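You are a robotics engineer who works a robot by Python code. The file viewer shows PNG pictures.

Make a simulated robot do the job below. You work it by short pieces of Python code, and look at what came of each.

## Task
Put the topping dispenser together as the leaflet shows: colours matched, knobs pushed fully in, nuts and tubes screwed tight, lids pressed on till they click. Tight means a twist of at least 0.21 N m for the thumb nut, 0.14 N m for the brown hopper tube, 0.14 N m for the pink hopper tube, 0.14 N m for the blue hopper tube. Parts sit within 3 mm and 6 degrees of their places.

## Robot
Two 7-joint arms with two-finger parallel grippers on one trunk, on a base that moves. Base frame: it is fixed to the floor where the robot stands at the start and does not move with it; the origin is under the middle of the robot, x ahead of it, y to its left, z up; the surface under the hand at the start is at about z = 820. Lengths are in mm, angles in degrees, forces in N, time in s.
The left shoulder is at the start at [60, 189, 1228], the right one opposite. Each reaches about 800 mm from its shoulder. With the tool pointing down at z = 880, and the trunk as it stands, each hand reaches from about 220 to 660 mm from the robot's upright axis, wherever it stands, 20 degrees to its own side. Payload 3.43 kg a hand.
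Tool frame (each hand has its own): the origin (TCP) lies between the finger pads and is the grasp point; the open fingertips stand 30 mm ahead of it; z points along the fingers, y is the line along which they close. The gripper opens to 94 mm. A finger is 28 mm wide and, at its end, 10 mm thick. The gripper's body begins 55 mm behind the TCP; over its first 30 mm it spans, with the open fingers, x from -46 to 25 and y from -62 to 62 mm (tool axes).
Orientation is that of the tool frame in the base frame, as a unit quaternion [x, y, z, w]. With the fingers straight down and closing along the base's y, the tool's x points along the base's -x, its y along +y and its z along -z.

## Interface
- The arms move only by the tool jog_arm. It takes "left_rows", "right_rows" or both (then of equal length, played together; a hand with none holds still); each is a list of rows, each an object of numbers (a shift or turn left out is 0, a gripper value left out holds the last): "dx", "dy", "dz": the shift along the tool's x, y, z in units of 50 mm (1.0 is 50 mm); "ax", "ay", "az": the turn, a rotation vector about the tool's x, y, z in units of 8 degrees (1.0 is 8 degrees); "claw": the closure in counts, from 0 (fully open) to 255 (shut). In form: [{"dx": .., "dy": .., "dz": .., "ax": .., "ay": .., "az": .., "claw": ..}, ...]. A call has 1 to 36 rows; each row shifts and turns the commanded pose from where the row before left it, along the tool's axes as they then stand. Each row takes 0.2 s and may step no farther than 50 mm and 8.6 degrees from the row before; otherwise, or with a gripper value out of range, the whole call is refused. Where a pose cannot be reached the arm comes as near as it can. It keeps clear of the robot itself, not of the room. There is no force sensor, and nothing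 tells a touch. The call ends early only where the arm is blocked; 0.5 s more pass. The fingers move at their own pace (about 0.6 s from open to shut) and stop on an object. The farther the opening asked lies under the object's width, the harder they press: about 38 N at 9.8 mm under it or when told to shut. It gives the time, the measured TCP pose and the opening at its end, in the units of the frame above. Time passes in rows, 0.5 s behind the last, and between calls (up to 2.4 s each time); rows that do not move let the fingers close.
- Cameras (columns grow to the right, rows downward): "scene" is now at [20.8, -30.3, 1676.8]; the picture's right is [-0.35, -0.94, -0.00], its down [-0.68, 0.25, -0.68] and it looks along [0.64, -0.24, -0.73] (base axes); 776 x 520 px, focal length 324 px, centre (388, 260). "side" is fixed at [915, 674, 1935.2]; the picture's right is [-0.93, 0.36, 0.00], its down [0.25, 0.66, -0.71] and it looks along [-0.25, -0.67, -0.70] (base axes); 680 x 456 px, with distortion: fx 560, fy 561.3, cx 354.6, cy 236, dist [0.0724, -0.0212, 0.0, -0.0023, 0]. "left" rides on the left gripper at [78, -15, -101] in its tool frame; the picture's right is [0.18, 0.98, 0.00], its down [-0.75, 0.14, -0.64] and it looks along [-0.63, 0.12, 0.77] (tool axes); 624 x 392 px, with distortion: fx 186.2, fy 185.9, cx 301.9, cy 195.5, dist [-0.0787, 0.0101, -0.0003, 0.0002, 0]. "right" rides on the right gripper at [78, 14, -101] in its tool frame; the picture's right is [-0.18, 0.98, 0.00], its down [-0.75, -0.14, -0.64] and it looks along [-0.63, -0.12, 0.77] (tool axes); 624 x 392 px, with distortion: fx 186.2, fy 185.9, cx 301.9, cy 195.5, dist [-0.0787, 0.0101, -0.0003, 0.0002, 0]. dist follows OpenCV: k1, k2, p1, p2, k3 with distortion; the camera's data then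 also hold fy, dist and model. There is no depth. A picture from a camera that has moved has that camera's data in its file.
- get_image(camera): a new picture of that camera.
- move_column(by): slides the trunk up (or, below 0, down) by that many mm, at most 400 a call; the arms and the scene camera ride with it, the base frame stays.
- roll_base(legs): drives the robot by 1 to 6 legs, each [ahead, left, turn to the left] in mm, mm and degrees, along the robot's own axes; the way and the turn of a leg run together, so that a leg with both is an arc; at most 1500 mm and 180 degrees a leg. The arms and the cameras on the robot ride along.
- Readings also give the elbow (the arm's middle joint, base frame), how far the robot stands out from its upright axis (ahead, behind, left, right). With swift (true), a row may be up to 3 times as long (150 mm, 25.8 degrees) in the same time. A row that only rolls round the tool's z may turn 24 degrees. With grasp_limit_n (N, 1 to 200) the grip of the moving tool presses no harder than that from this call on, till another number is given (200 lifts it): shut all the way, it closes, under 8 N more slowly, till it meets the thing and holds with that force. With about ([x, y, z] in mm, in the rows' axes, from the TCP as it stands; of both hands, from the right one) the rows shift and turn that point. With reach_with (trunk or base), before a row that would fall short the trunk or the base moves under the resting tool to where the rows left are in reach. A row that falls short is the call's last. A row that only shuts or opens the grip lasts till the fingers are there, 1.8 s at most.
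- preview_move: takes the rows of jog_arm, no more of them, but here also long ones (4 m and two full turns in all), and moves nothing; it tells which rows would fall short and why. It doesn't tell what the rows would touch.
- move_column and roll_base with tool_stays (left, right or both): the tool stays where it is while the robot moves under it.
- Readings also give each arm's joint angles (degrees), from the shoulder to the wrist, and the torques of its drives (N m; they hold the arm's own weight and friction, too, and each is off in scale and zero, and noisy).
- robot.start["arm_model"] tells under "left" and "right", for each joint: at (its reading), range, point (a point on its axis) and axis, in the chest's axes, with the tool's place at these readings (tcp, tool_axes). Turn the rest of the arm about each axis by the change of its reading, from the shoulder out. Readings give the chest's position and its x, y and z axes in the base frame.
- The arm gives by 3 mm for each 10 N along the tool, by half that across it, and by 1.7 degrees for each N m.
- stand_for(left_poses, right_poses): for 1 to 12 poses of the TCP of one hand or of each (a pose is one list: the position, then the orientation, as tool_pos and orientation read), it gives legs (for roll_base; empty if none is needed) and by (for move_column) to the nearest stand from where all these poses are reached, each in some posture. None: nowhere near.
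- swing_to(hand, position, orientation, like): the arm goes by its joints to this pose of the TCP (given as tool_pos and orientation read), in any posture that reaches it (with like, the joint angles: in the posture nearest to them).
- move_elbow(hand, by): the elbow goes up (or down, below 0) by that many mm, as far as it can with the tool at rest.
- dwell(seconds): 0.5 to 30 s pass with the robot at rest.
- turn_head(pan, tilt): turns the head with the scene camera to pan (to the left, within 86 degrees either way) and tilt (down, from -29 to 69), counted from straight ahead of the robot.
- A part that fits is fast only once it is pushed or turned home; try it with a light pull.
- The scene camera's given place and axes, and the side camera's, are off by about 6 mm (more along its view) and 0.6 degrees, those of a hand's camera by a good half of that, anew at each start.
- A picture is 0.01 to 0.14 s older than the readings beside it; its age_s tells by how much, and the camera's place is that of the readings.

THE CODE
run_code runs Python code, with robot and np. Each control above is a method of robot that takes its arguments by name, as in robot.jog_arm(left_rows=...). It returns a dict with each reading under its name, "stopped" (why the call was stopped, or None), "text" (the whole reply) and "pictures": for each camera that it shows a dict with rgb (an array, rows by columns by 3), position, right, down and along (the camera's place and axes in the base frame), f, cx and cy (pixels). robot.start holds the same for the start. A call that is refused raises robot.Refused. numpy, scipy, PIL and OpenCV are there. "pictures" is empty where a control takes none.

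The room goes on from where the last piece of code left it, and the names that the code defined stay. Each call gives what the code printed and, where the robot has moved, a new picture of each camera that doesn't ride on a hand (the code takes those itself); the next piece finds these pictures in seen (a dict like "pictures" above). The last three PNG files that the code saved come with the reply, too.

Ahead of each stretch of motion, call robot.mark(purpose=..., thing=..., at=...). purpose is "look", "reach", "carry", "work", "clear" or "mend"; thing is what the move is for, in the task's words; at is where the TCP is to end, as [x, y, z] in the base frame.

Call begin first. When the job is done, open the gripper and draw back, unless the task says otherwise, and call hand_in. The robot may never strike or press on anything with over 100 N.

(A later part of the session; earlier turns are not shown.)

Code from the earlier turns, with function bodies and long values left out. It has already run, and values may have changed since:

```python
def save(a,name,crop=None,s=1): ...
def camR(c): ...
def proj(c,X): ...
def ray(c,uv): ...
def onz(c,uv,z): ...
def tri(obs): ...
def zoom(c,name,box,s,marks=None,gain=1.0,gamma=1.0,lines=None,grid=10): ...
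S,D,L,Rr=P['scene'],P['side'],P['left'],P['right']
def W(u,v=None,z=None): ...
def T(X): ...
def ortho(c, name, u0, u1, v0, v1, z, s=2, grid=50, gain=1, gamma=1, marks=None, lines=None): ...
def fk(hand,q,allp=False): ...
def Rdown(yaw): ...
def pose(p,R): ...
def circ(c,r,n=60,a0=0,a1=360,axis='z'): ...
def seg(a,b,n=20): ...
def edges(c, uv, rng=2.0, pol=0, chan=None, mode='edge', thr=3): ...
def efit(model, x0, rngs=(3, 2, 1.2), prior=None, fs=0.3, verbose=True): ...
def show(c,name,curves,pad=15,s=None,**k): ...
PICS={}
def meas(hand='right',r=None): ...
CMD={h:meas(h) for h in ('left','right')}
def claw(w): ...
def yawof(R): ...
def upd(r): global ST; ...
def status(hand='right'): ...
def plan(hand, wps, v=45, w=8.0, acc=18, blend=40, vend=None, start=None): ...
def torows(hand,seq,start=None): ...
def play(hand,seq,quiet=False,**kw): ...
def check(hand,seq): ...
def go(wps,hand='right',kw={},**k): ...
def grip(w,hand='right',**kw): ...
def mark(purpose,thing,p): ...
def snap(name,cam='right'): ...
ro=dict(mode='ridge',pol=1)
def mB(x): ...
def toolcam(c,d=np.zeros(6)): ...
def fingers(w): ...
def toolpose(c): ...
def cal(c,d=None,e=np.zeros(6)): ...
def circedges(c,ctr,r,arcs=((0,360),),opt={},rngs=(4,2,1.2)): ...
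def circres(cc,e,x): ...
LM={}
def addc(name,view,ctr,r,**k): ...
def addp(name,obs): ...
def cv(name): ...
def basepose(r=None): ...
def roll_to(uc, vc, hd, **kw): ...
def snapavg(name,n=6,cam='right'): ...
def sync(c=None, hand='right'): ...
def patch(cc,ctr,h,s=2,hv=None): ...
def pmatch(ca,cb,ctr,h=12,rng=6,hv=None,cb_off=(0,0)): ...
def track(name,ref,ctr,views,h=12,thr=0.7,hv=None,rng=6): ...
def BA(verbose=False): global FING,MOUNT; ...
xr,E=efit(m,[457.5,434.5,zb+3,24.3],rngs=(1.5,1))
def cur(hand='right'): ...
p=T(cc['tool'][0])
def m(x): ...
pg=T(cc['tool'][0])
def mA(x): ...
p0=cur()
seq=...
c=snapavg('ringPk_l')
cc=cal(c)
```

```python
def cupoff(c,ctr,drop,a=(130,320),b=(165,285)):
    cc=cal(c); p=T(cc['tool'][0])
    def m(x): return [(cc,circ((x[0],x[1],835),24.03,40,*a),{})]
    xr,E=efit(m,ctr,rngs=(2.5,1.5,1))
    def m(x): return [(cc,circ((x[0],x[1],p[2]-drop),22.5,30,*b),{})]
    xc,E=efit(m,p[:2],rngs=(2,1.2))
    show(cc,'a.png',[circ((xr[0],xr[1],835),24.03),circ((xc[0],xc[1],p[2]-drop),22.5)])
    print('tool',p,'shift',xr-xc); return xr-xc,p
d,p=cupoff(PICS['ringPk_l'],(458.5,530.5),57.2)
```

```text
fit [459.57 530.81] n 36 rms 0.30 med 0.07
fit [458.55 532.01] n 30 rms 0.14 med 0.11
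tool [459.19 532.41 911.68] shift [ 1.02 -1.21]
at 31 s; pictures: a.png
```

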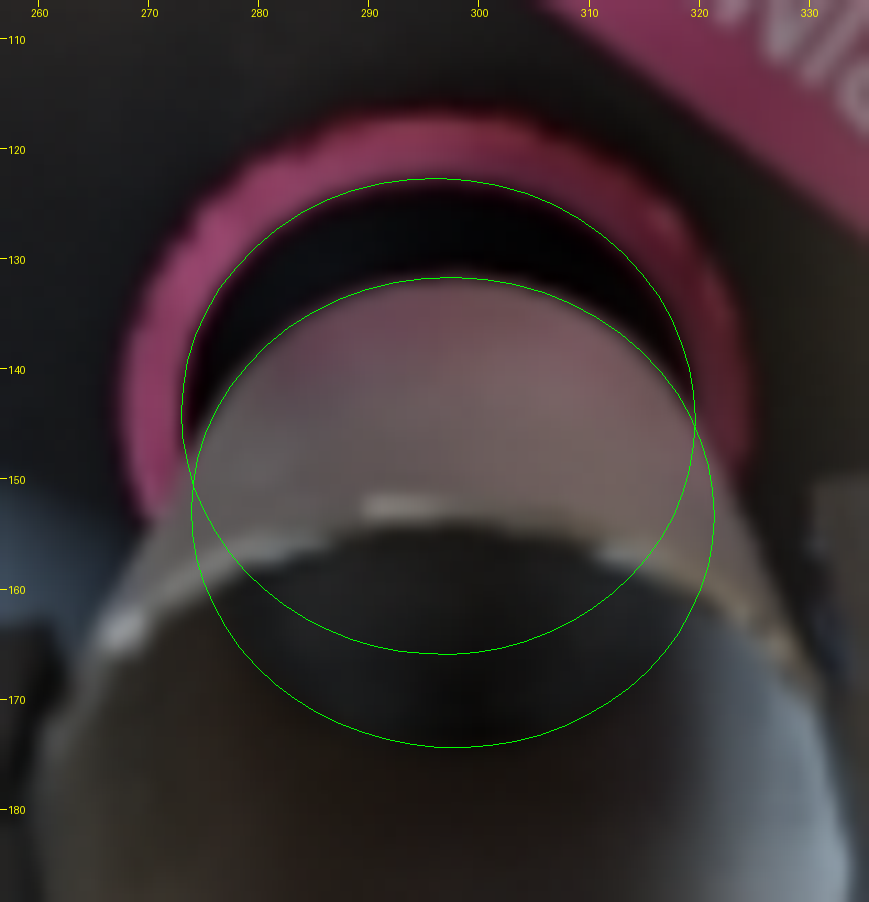

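```python
p0=cur()
go([(p0+[0.9,-1.1,-11],),(p0+[0.9,-1.1,-23.2],)],blend=5,acc=10,vend=5)
c=snapavg('cupB_set',3); cc=cal(c); p=T(cc['tool'][0]); print(p)
zoom(c,'a.png',(240,100,360,230),6,gamma=0.8)
c1_=cv('cupA_c1')
def m(x): return [(c1_,circ((x[0],x[1],880),x[2]),ro)]
xC,E=efit(m,np.r_[T(onz(c1_,(177.5,155),880))[:2],27])
ortho(c1_,'b.png',580,840,-60,240,870,3.5,grid=20,lines=[circ((xC[0],xC[1],0),28)])
for nm,obs in {'wheel2hole':[('cupA_c1',(232.8,122)),('cupB_h',(561.5,180))],'wheel1hole':[('cupA_c1',(210.3,45)),('cupB_h',(508.8,185.7))],'lidPkK':[('cupA_c1',(99.5,87.7)),('r0',(294.5,213.8))]}.items():
    X,e=tri([(cv(v),uv) for v,uv in obs]); print(nm,T(X),e)
def m(x): return [(c1_,circ(x[:3],x[3]),ro)]
xT,E=efit(m,np.r_[T(onz(c1_,(123.5,220.5),950))[:2],950,27],prior=[50,50,1,50])
```

```text
t 32.2 right tcp [459.58 530.25 889.6 ] yaw 45.09 err [1.18 0.85 0.8 ] roterr [ 0.09 -0.24  0.09] w 55.0 stop None
   q [6.5, 56.2, 20.9, 75.7, 0.0, 26.8, 10.6] tau [-0.28, -14.08, -8.02, -3.0, -0.05, 0.05, 0.06]
[459.25 531.21 889.3 ]
fit [694.47 100.68  26.89] n 60 rms 0.14 med 0.10
wheel2hole [624.79  79.87 848.52] [0.4, 0.39]
wheel1hole [621.63   1.03 847.72] [0.43, 0.3]
lidPkK [757.75  13.92 857.95] [0.82, 0.32]
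fit [745.3  136.09 950.    26.11] n 64 rms 0.12 med 0.09
at 32 s; pictures: scene, side, a.png, b.png
```

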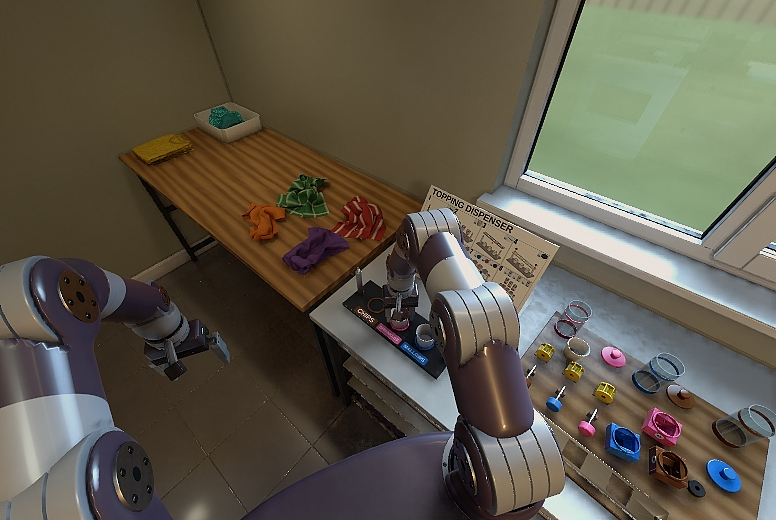

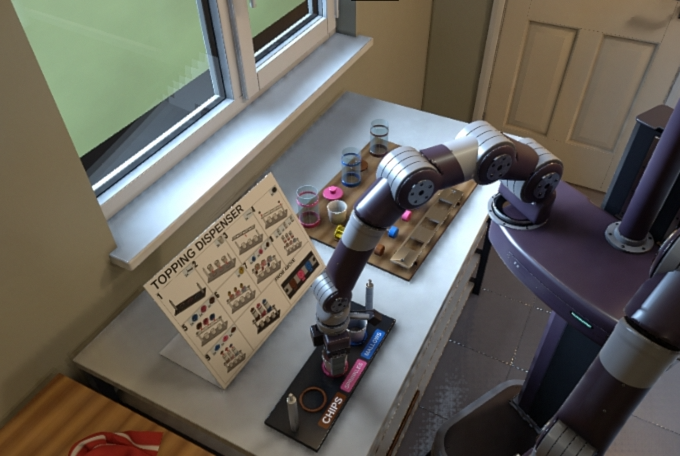

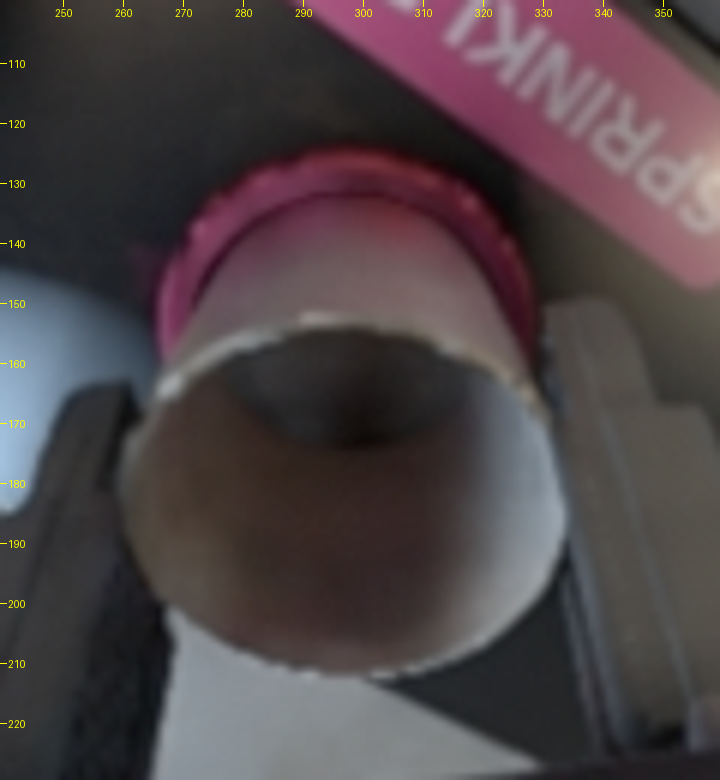

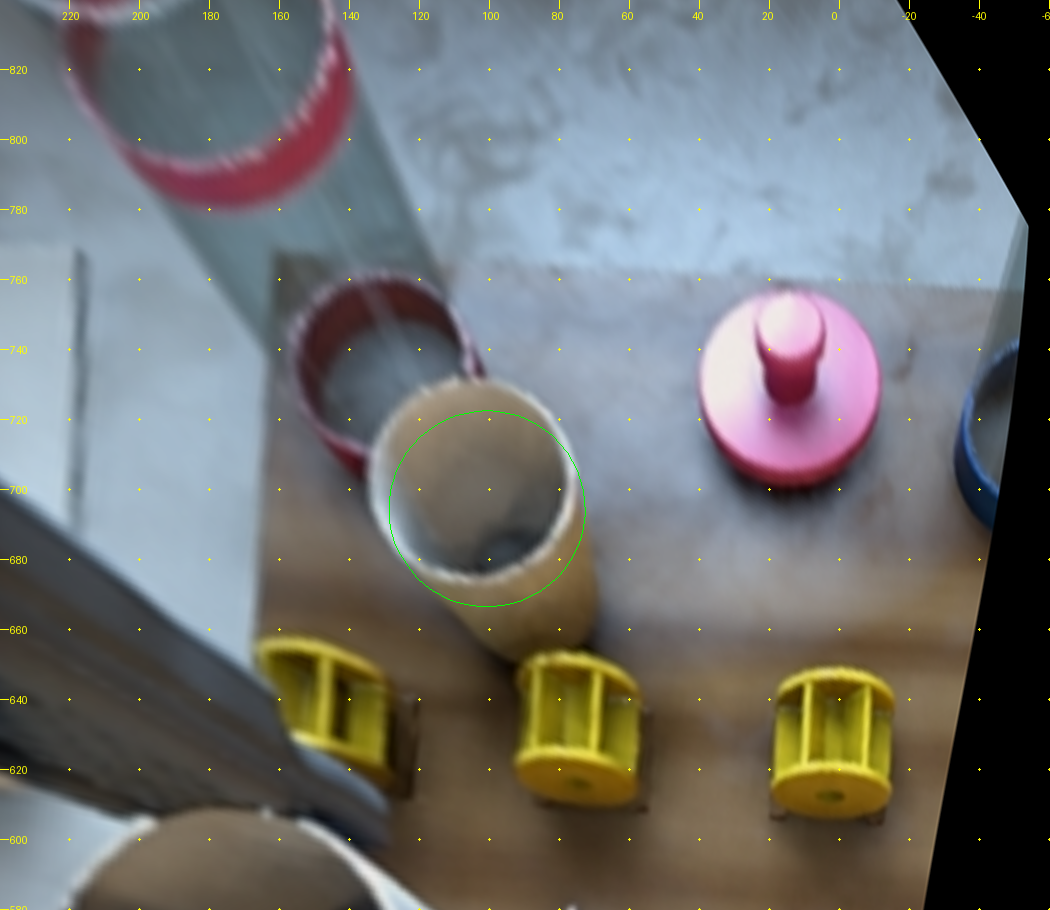

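```python
ch=cv('ringBl_h')
X,e=tri([(c1_,(123.5,220.5)),(D,(307.5,192))]); print(T(X),e)
for z in (930,940,950): print(z,T(onz(c1_,(123.5,220.5),z)))
print(T(onz(c1_,(166.5,175),840)),T(onz(ch,(92,164),840)))
def m(x): return [(c1_,circ(x[:3],x[3]),ro),(c1_,circ((x[0],x[1],840),x[3]+1,30,-60,120),ro)]
xT,E=efit(m,np.r_[T(onz(c1_,(123.5,220.5),940))[:2],940,28],rngs=(4,3,2,1.2))
show(c1_,'a.png',[circ(xT[:3],xT[3]),circ((xT[0],xT[1],840),xT[3]+1),circ((xT[0],xT[1],830),xT[3]+1)])
show(ch,'b.png',[circ(xT[:3],xT[3]),circ((xT[0],xT[1],840),xT[3]+1),circ((xT[0],xT[1],830),xT[3]+1)])
```

```text
[766.5  146.86 935.05] [1.09, 0.39]
930 [776.79 151.84 930.  ]
940 [760.28 142.72 940.  ]
950 [743.76 133.61 950.  ]
[763.41 145.09 840.  ] [759.31 148.77 840.  ]
fit [765.37 147.32 937.94  28.53] n 90 rms 0.17 med 0.10
at 32 s; pictures: a.png, b.png
```

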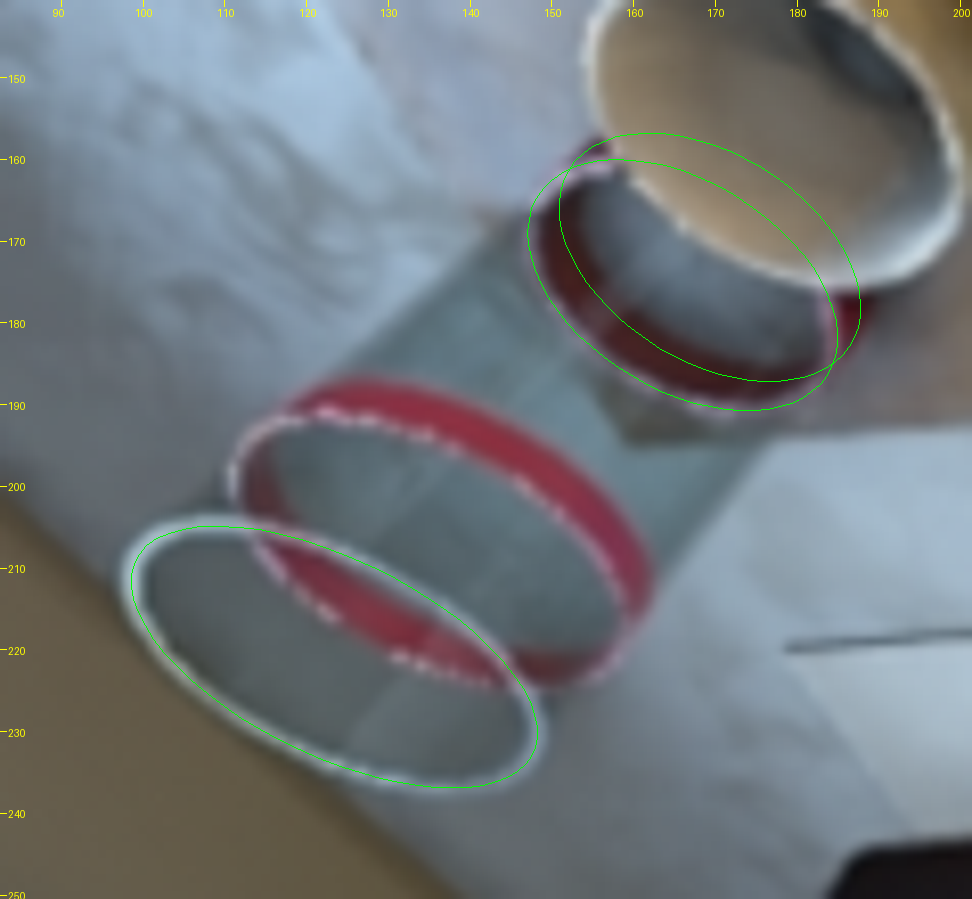

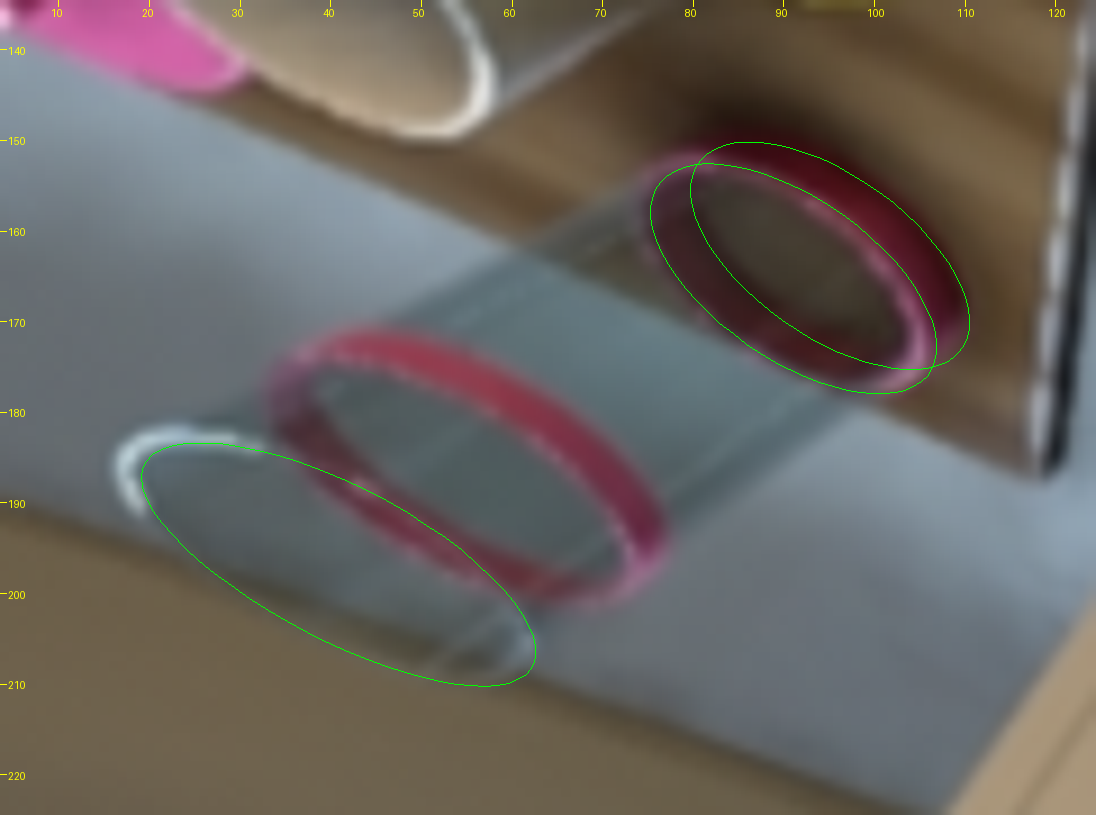

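```python
mark('clear','cup',(458,530,1005))
p0=cur()
play('right',[(CMD['right'][0],CMD['right'][1],claw(71))]*2,quiet=True)
go([(p0+[0,0,116],)],vend=30)
c=snapavg('cupB_done',3)
mark('reach','cup',(694.5,100.7,891))
seq=plan('right',[((490,330,1008),32),((675,112,985),15),((692.5,100.7,935),15)],blend=[80,30])
print(len(seq),check('right',seq))
play('right',seq)
c=snapavg('cupC_h'); save(c,'a.png',None,2); save(PICS['cupB_done'],'b.png',None,2)
cc=cal(c)
def m(x): return [(cc,circ(x[:3],26.95),ro)]
x,E=efit(m,[694.5,100.7,880],rngs=(4,2,1.2)); print(T(cc['tool'][0]))
```

```text
t 35.2 right tcp [ 458.43  528.47 1005.4 ] yaw 45.09 err [ 0.03 -0.93  0.6 ] roterr [ 0.09 -0.24  0.09] w 71.0 stop None
   q [6.5, 39.9, 18.4, 84.5, 0.0, 36.8, 10.6] tau [-0.49, -13.38, -9.36, -4.43, -0.07, -0.02, 0.1]
15 every row is in reach
t 38.9 right tcp [695.78 101.27 933.9 ] yaw 14.77 err [ 3.28  0.57 -1.1 ] roterr [-0.06  0.1  -0.23] w 71.0 stop None
   q [68.9, 56.8, 16.5, 68.0, -0.1, 38.6, -21.5] tau [-0.46, -15.71, -9.44, -4.42, -0.09, -0.13, 0.07]
fit [697.52 101.1  879.95] n 60 rms 0.21 med 0.10
[696.05 100.9  933.7 ]
at 39 s; pictures: scene, side, a.png, b.png
```

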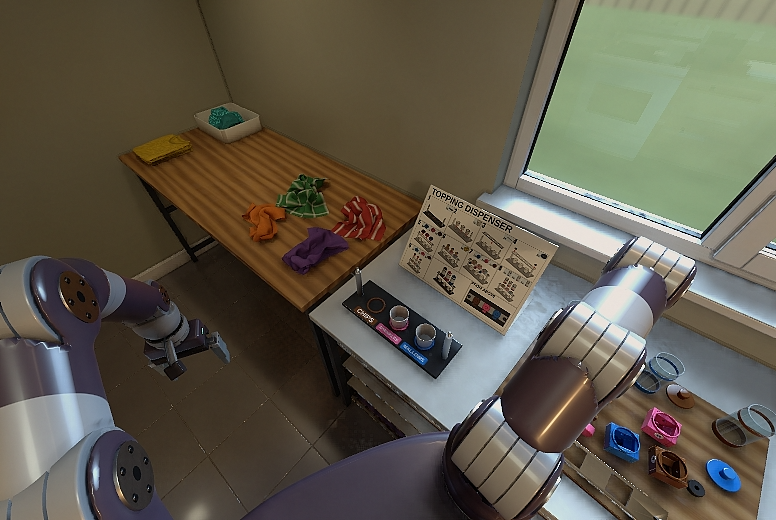

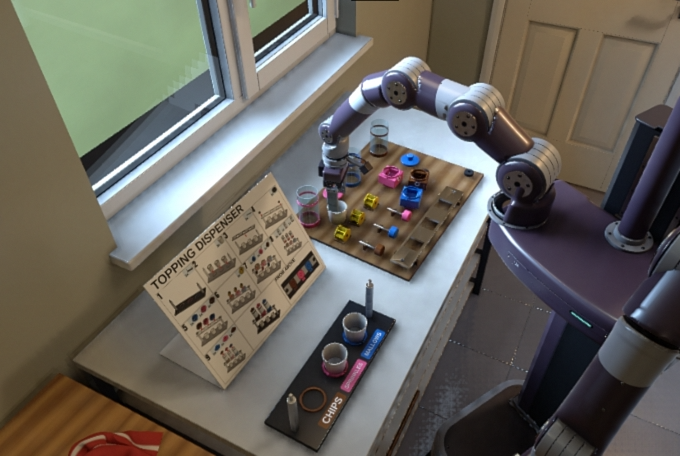

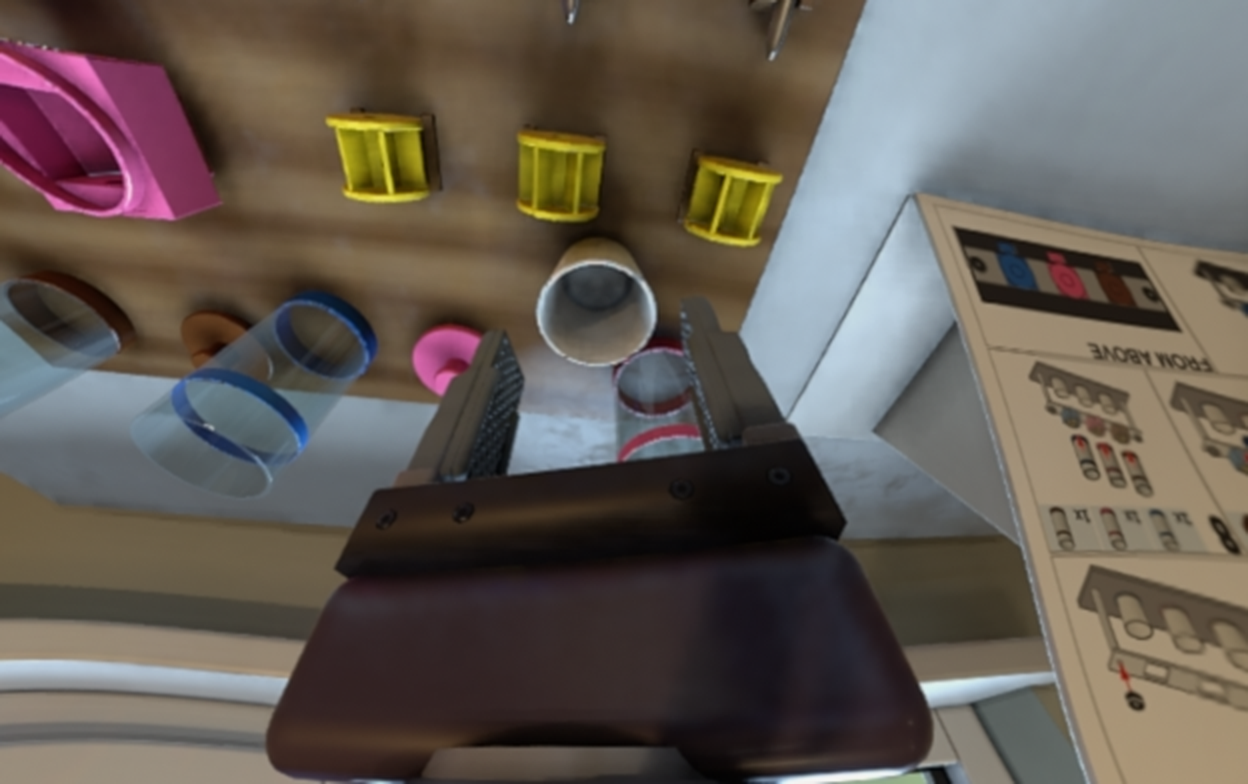

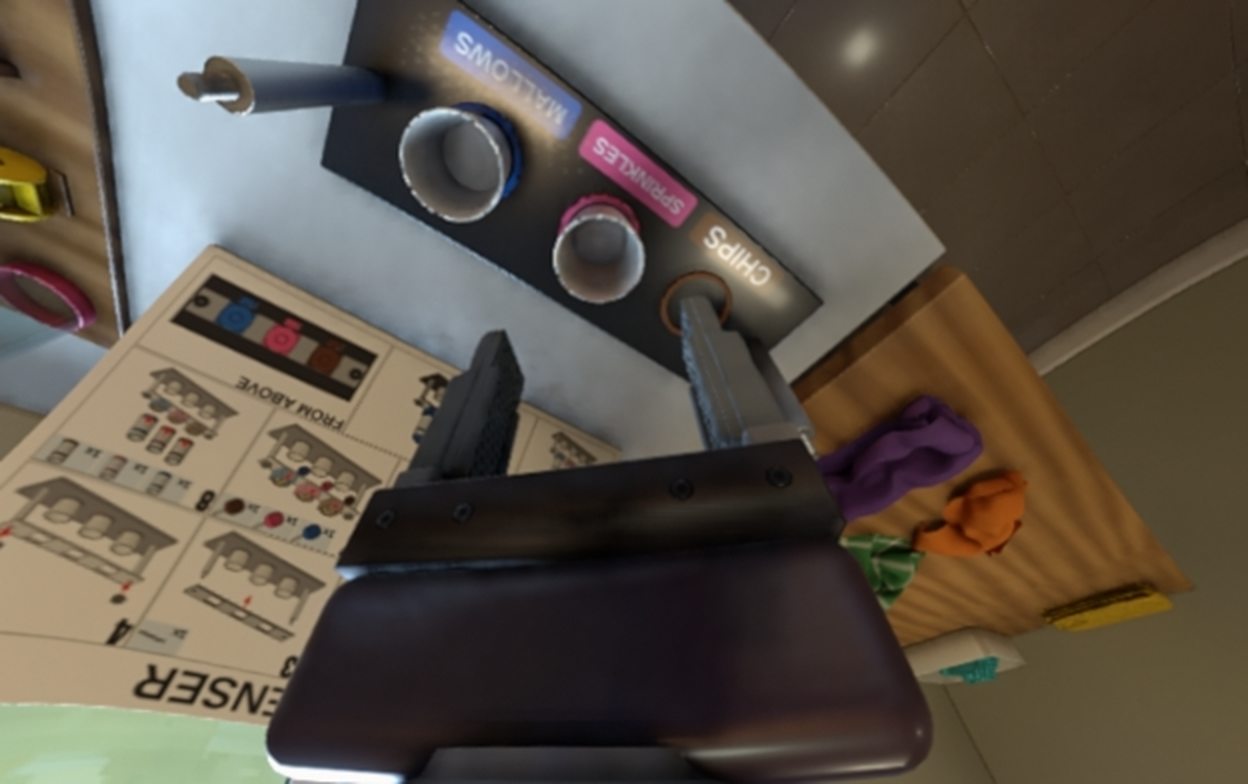

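```python
p0=cur()
seq=plan('right',[(p0+[1.2,0.2,-43],)])
play('right',seq+[(seq[-1][0],seq[-1][1],255)],grasp_limit_n=12)
c=snapavg('cupC_g',3); cc=cal(c); pg=T(cc['tool'][0])
def mA(x): return [(cc,circ(x[:3],26.95,25,a,b),ro) for a,b in ((150,240),(-30,60))]
x,E=efit(mA,[697,101,880],rngs=(3,2,1.2)); print(pg)
mark('carry','cup',(458.2,625.5,893))
p0=cur()
seq=plan('right',[(p0+[-4,0,85],),((520,280,1040),32),((459,590,1035),45),((458,625,990),45),((458,625,917),45)],blend=[35,60,30,20])
print(len(seq),check('right',seq))
```

```text
t 42.1 right tcp [696.24 100.74 891.3 ] yaw 14.77 err [ 2.54 -0.16 -0.7 ] roterr [ 0.07  0.32 -0.23] w 54.6 stop None
   q [68.8, 63.2, 16.7, 63.8, 0.1, 36.5, -21.6] tau [-0.4, -16.34, -9.28, -4.14, -0.06, -0.1, 0.08]
fit [696.09 101.35 880.05] n 49 rms 0.20 med 0.17
[696.18 101.28 891.6 ]
20 every row is in reach
at 42 s; pictures: scene, side
```

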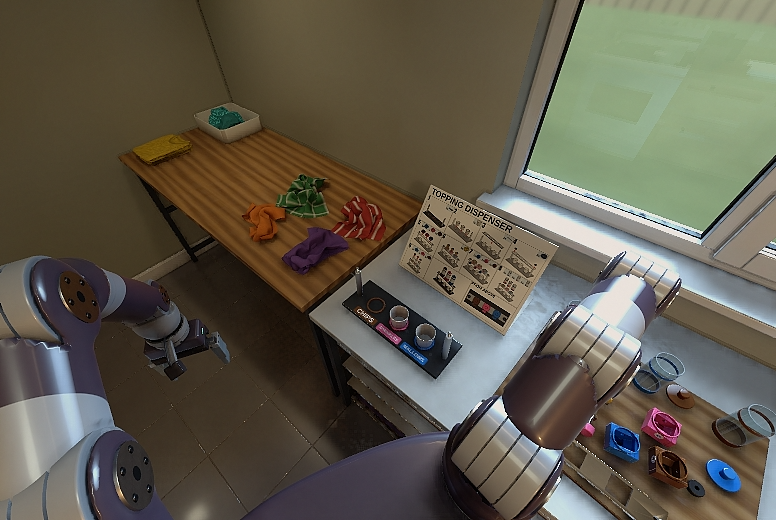

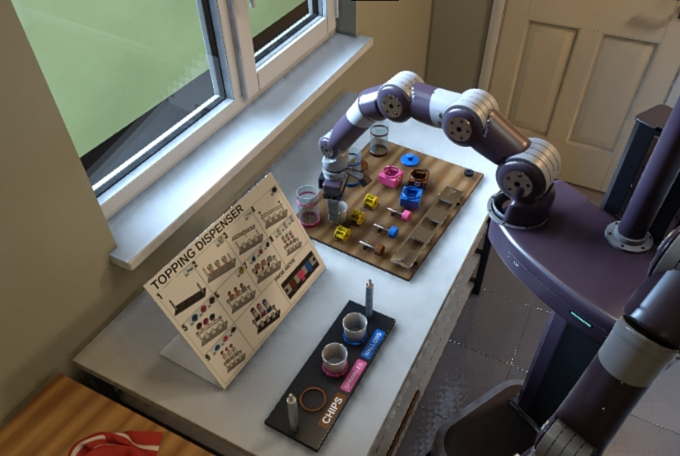

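```python
seq=plan('right',[(p0+[-4,0,85],),((520,280,1040),45),((459,590,1035),85),((457.5,625,990),85),((457.5,625,917),85)],blend=[35,60,30,20])
print(len(seq),check('right',seq))
play('right',seq)
c=snapavg('ringBr_l'); cc=cal(c)
save(c,'b.png',None,2)
d,p=cupoff(c,(458.5,625.5),61.6,a=(170,360),b=(205,325))
```

```text
20 every row is in reach
t 47.3 right tcp [458.85 623.49 916.2 ] yaw 84.99 err [ 1.35 -1.51 -0.8 ] roterr [ 0.    0.   -0.01] w 54.6 stop None
   q [0.7, 67.3, 12.4, 54.0, 0.2, 46.0, -23.7] tau [-0.62, -17.17, -9.89, -4.72, -0.07, -0.12, 0.1]
fit [458.58 624.93] n 35 rms 0.34 med 0.10
fit [459.14 623.71] n 30 rms 0.17 med 0.10
tool [459.18 623.99 916.39] shift [-0.56  1.22]
at 47 s; pictures: scene, side, b.png, a.png
```

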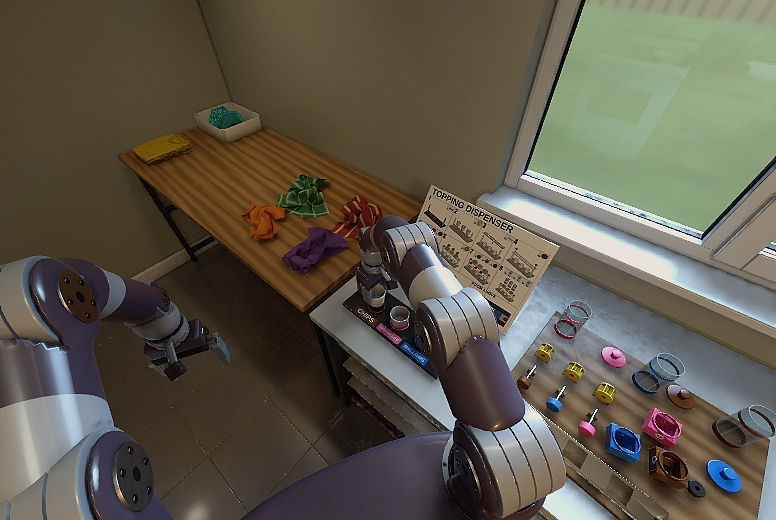

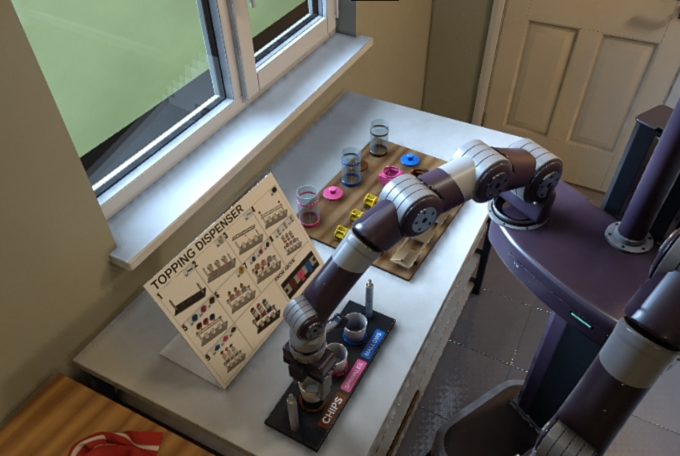

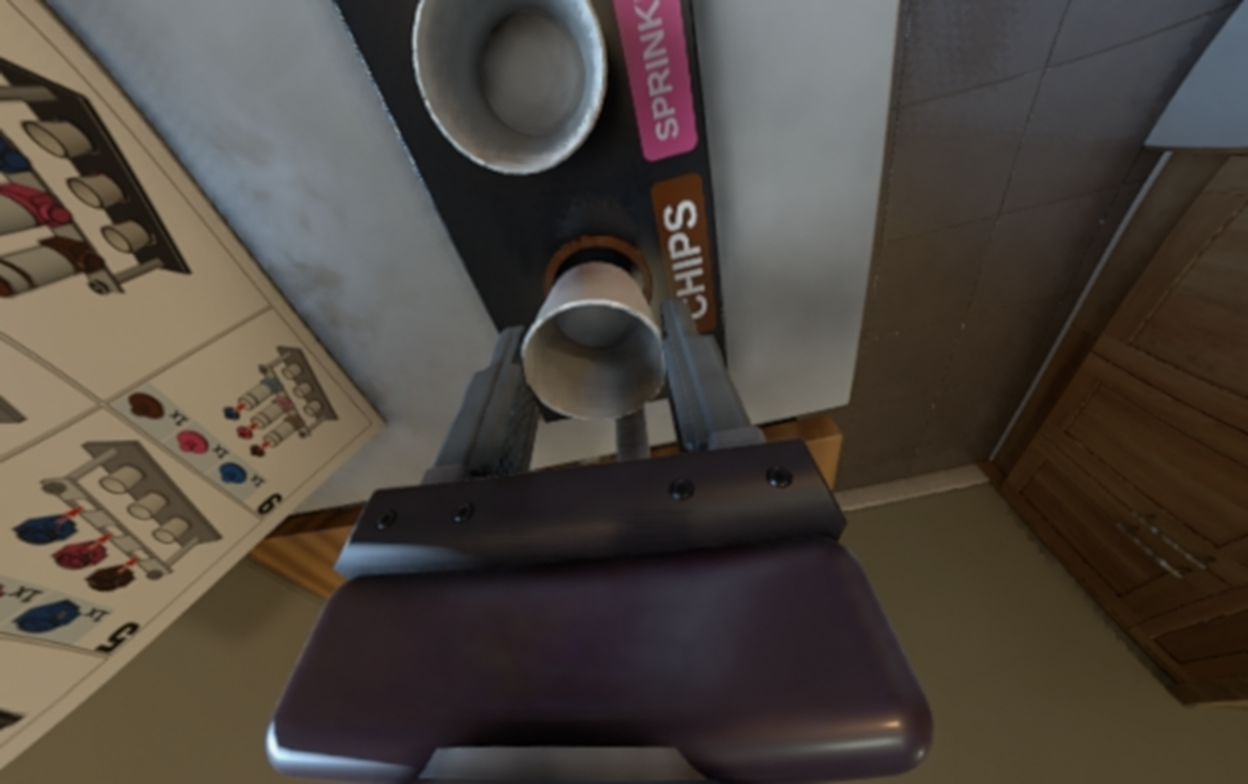

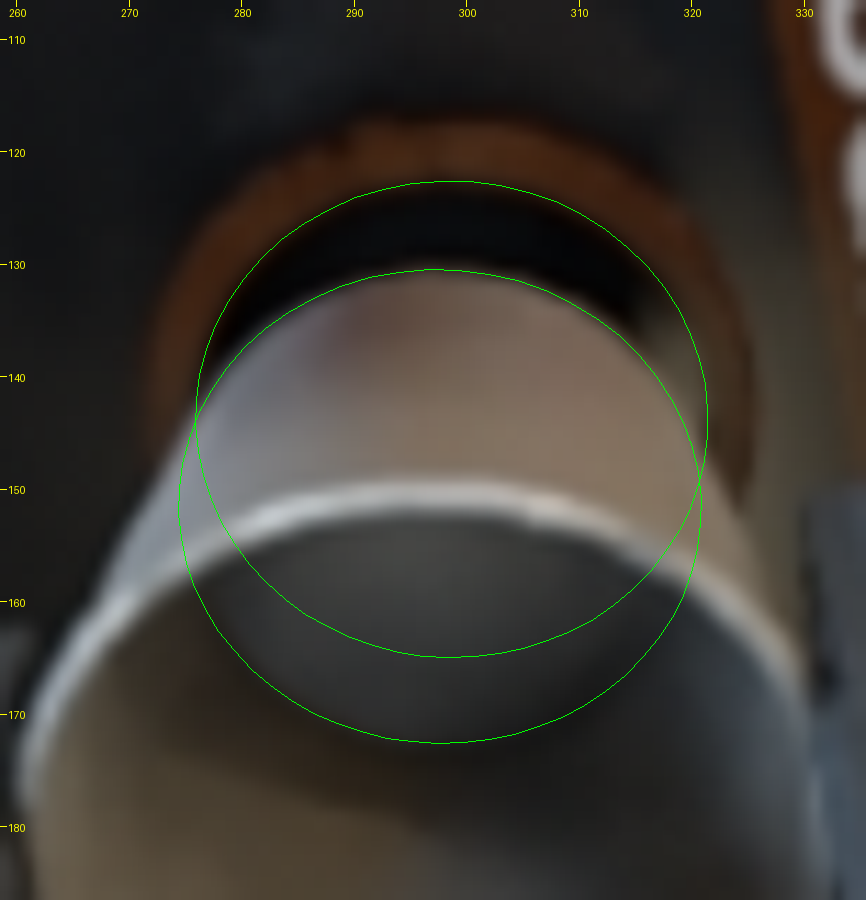

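```python
p0=cur()
go([(p0+[-0.5,1.1,-11],),(p0+[-0.5,1.1,-23.2],)],blend=5,acc=10,vend=5)
c=snapavg('cupC_set',3); cc=cal(c); p=T(cc['tool'][0]); print(p)
zoom(c,'a.png',(240,100,360,230),6,gamma=0.8)
if p[2]<895.5:
    mark('clear','cup',(458,625,1030))
    p0=cur()
    play('right',[(CMD['right'][0],CMD['right'][1],claw(72))]*2,quiet=True)
    go([(p0+[0,0,60],),(p0+[0,0,137],88,86)],vend=30)
    c=snapavg('cupC_done',6); save(c,'b.png',None,2)
    zoom(c,'c.png',(260,110,360,230),8,gamma=0.8)
```

```text
t 48.4 right tcp [458.99 626.55 893.3 ] yaw 84.99 err [ 1.99  0.45 -0.5 ] roterr [ 0.    0.   -0.01] w 54.6 stop None
   q [0.6, 71.6, 11.8, 50.8, 0.2, 45.5, -23.5] tau [-0.5, -17.56, -9.95, -4.71, -0.09, -0.15, 0.09]
[458.78 626.08 892.96]
t 50.6 right tcp [ 456.38  627.36 1031.4 ] yaw 88.00 err [-0.62  1.26  0.6 ] roterr [ 0.  0. -0.] w 86.3 stop None
   q [0.5, 54.0, 10.4, 59.9, 0.1, 55.5, -26.5] tau [-0.28, -15.89, -10.55, -5.43, -0.06, -0.03, 0.07]
at 51 s; pictures: scene, side, a.png, b.png, c.png
```

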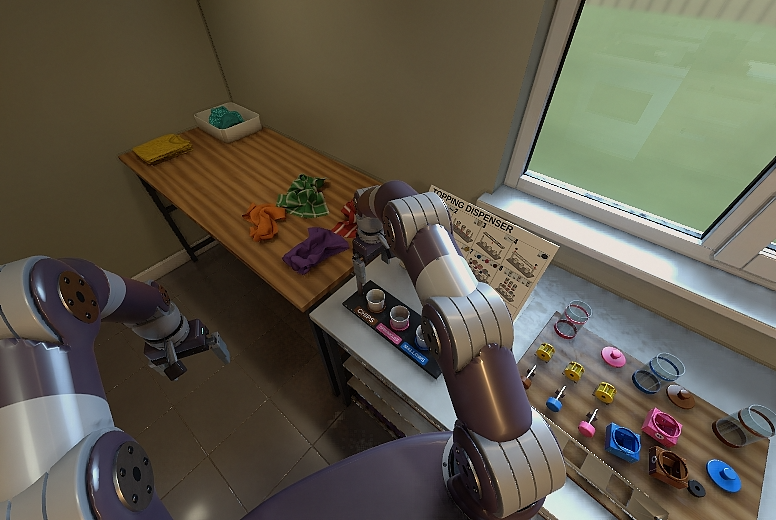

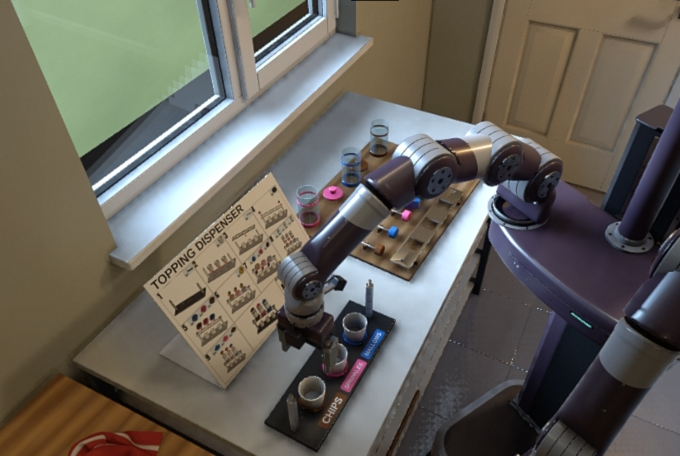

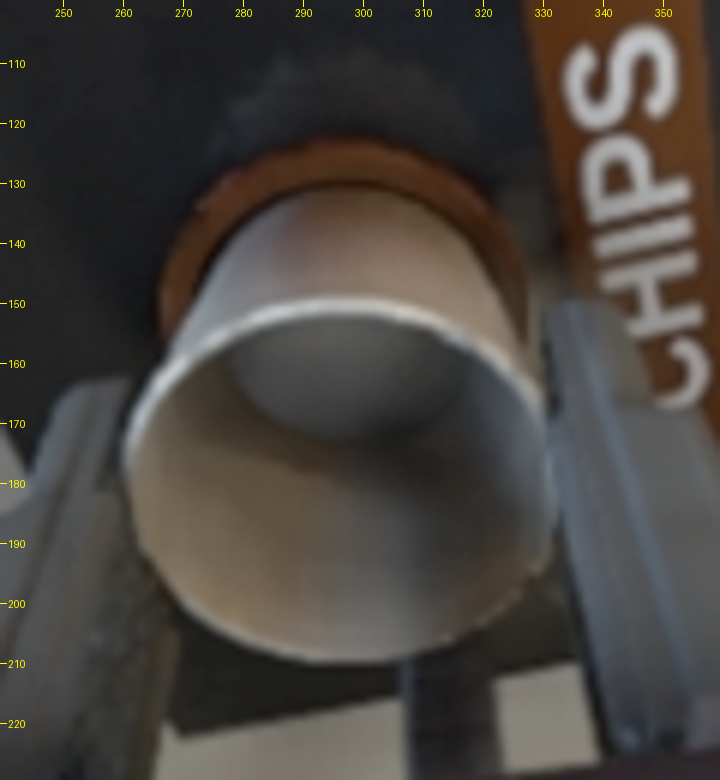

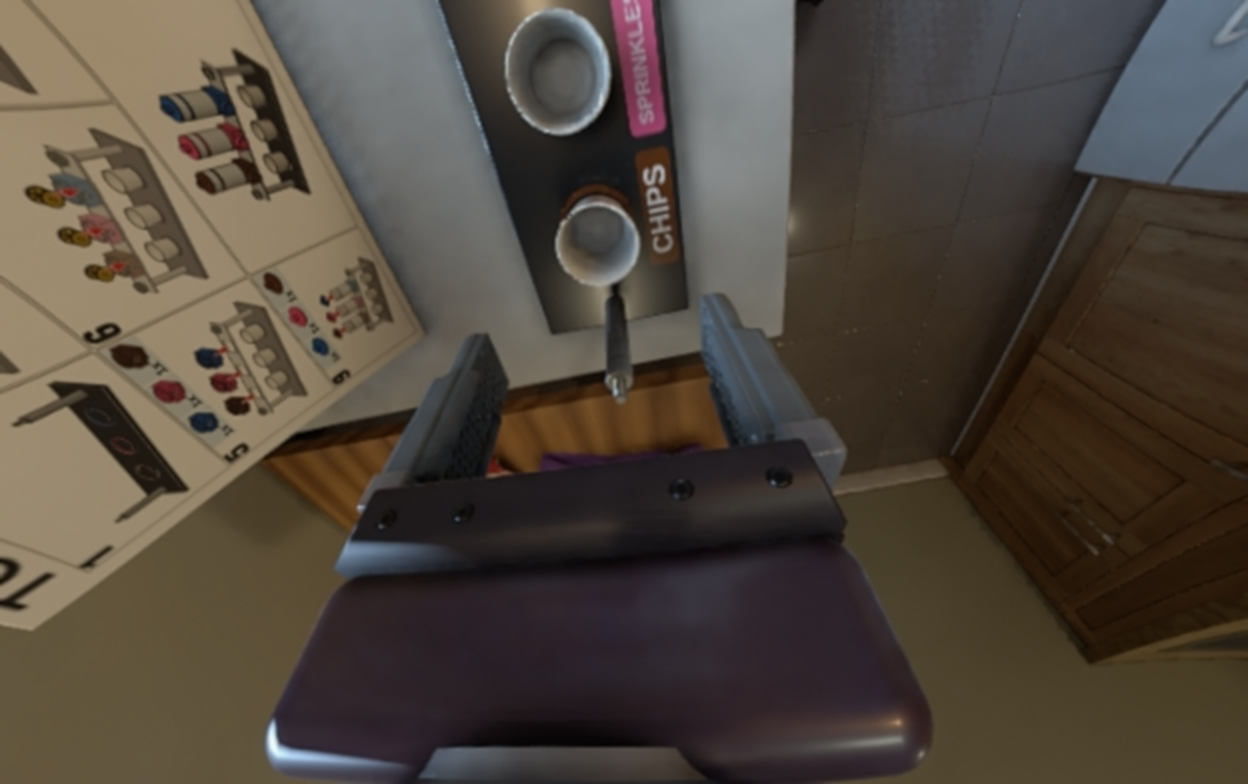

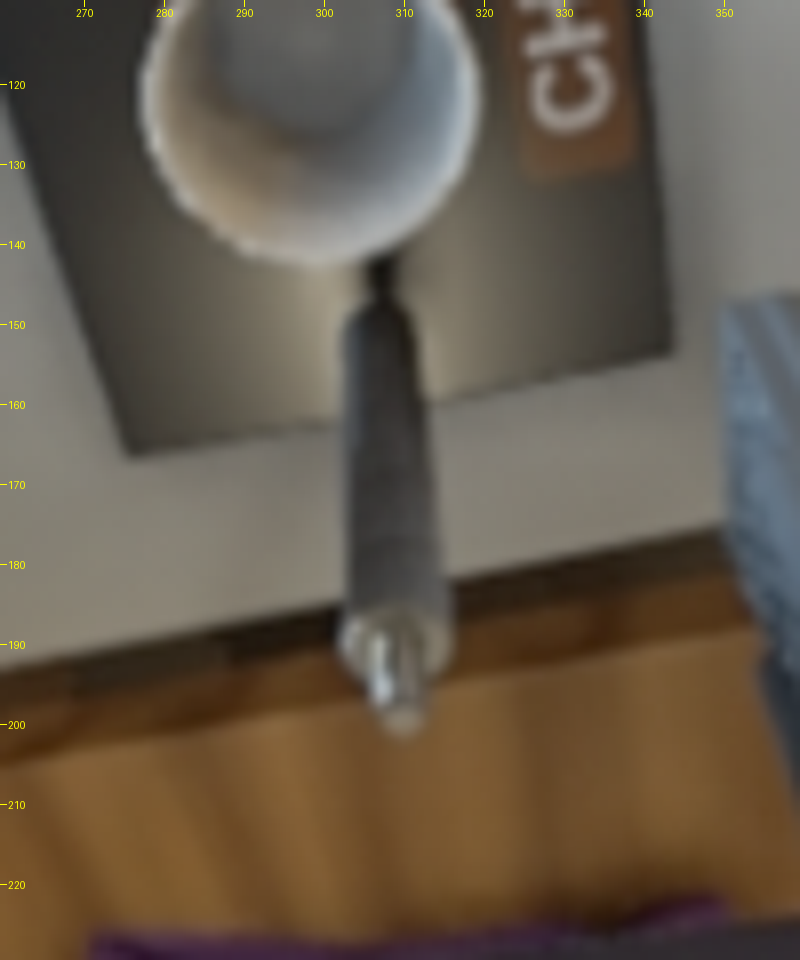

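```python
mark('reach','bridge',(450,10,900))
go([((457,385,1025),88)],vend=30)
c=snapavg('postR_h',6); save(c,'a.png',None,2)
go([((452,200,1000),88),((449,12,935),88)],blend=80)
c=snapavg('bridge_h',6); save(c,'b.png',None,2)
zoom(PICS['postR_h'],'c.png',(260,70,360,170),9,gamma=0.8)
```

```text
t 52.5 right tcp [ 458.27  384.4  1021.6 ] yaw 88.00 err [ 1.27 -0.6  -3.4 ] roterr [ 0.15  0.06 -0.  ] w 86.3 stop None
   q [20.6, 17.9, 31.1, 105.9, 0.6, 25.0, -47.0] tau [-0.62, -9.63, -8.11, -3.69, -0.07, -0.04, 0.06]
t 55.1 right tcp [453.09  12.63 934.3 ] yaw 88.11 err [ 4.09  0.63 -0.7 ] roterr [0.19 0.17 0.11] w 86.3 stop None
   q [92.9, 24.1, 42.9, 107.2, 1.2, 6.0, -119.9] tau [-0.54, -9.59, -6.55, -1.98, 0.01, -0.15, 0.02]
at 55 s; pictures: scene, side, a.png, b.png, c.png
```

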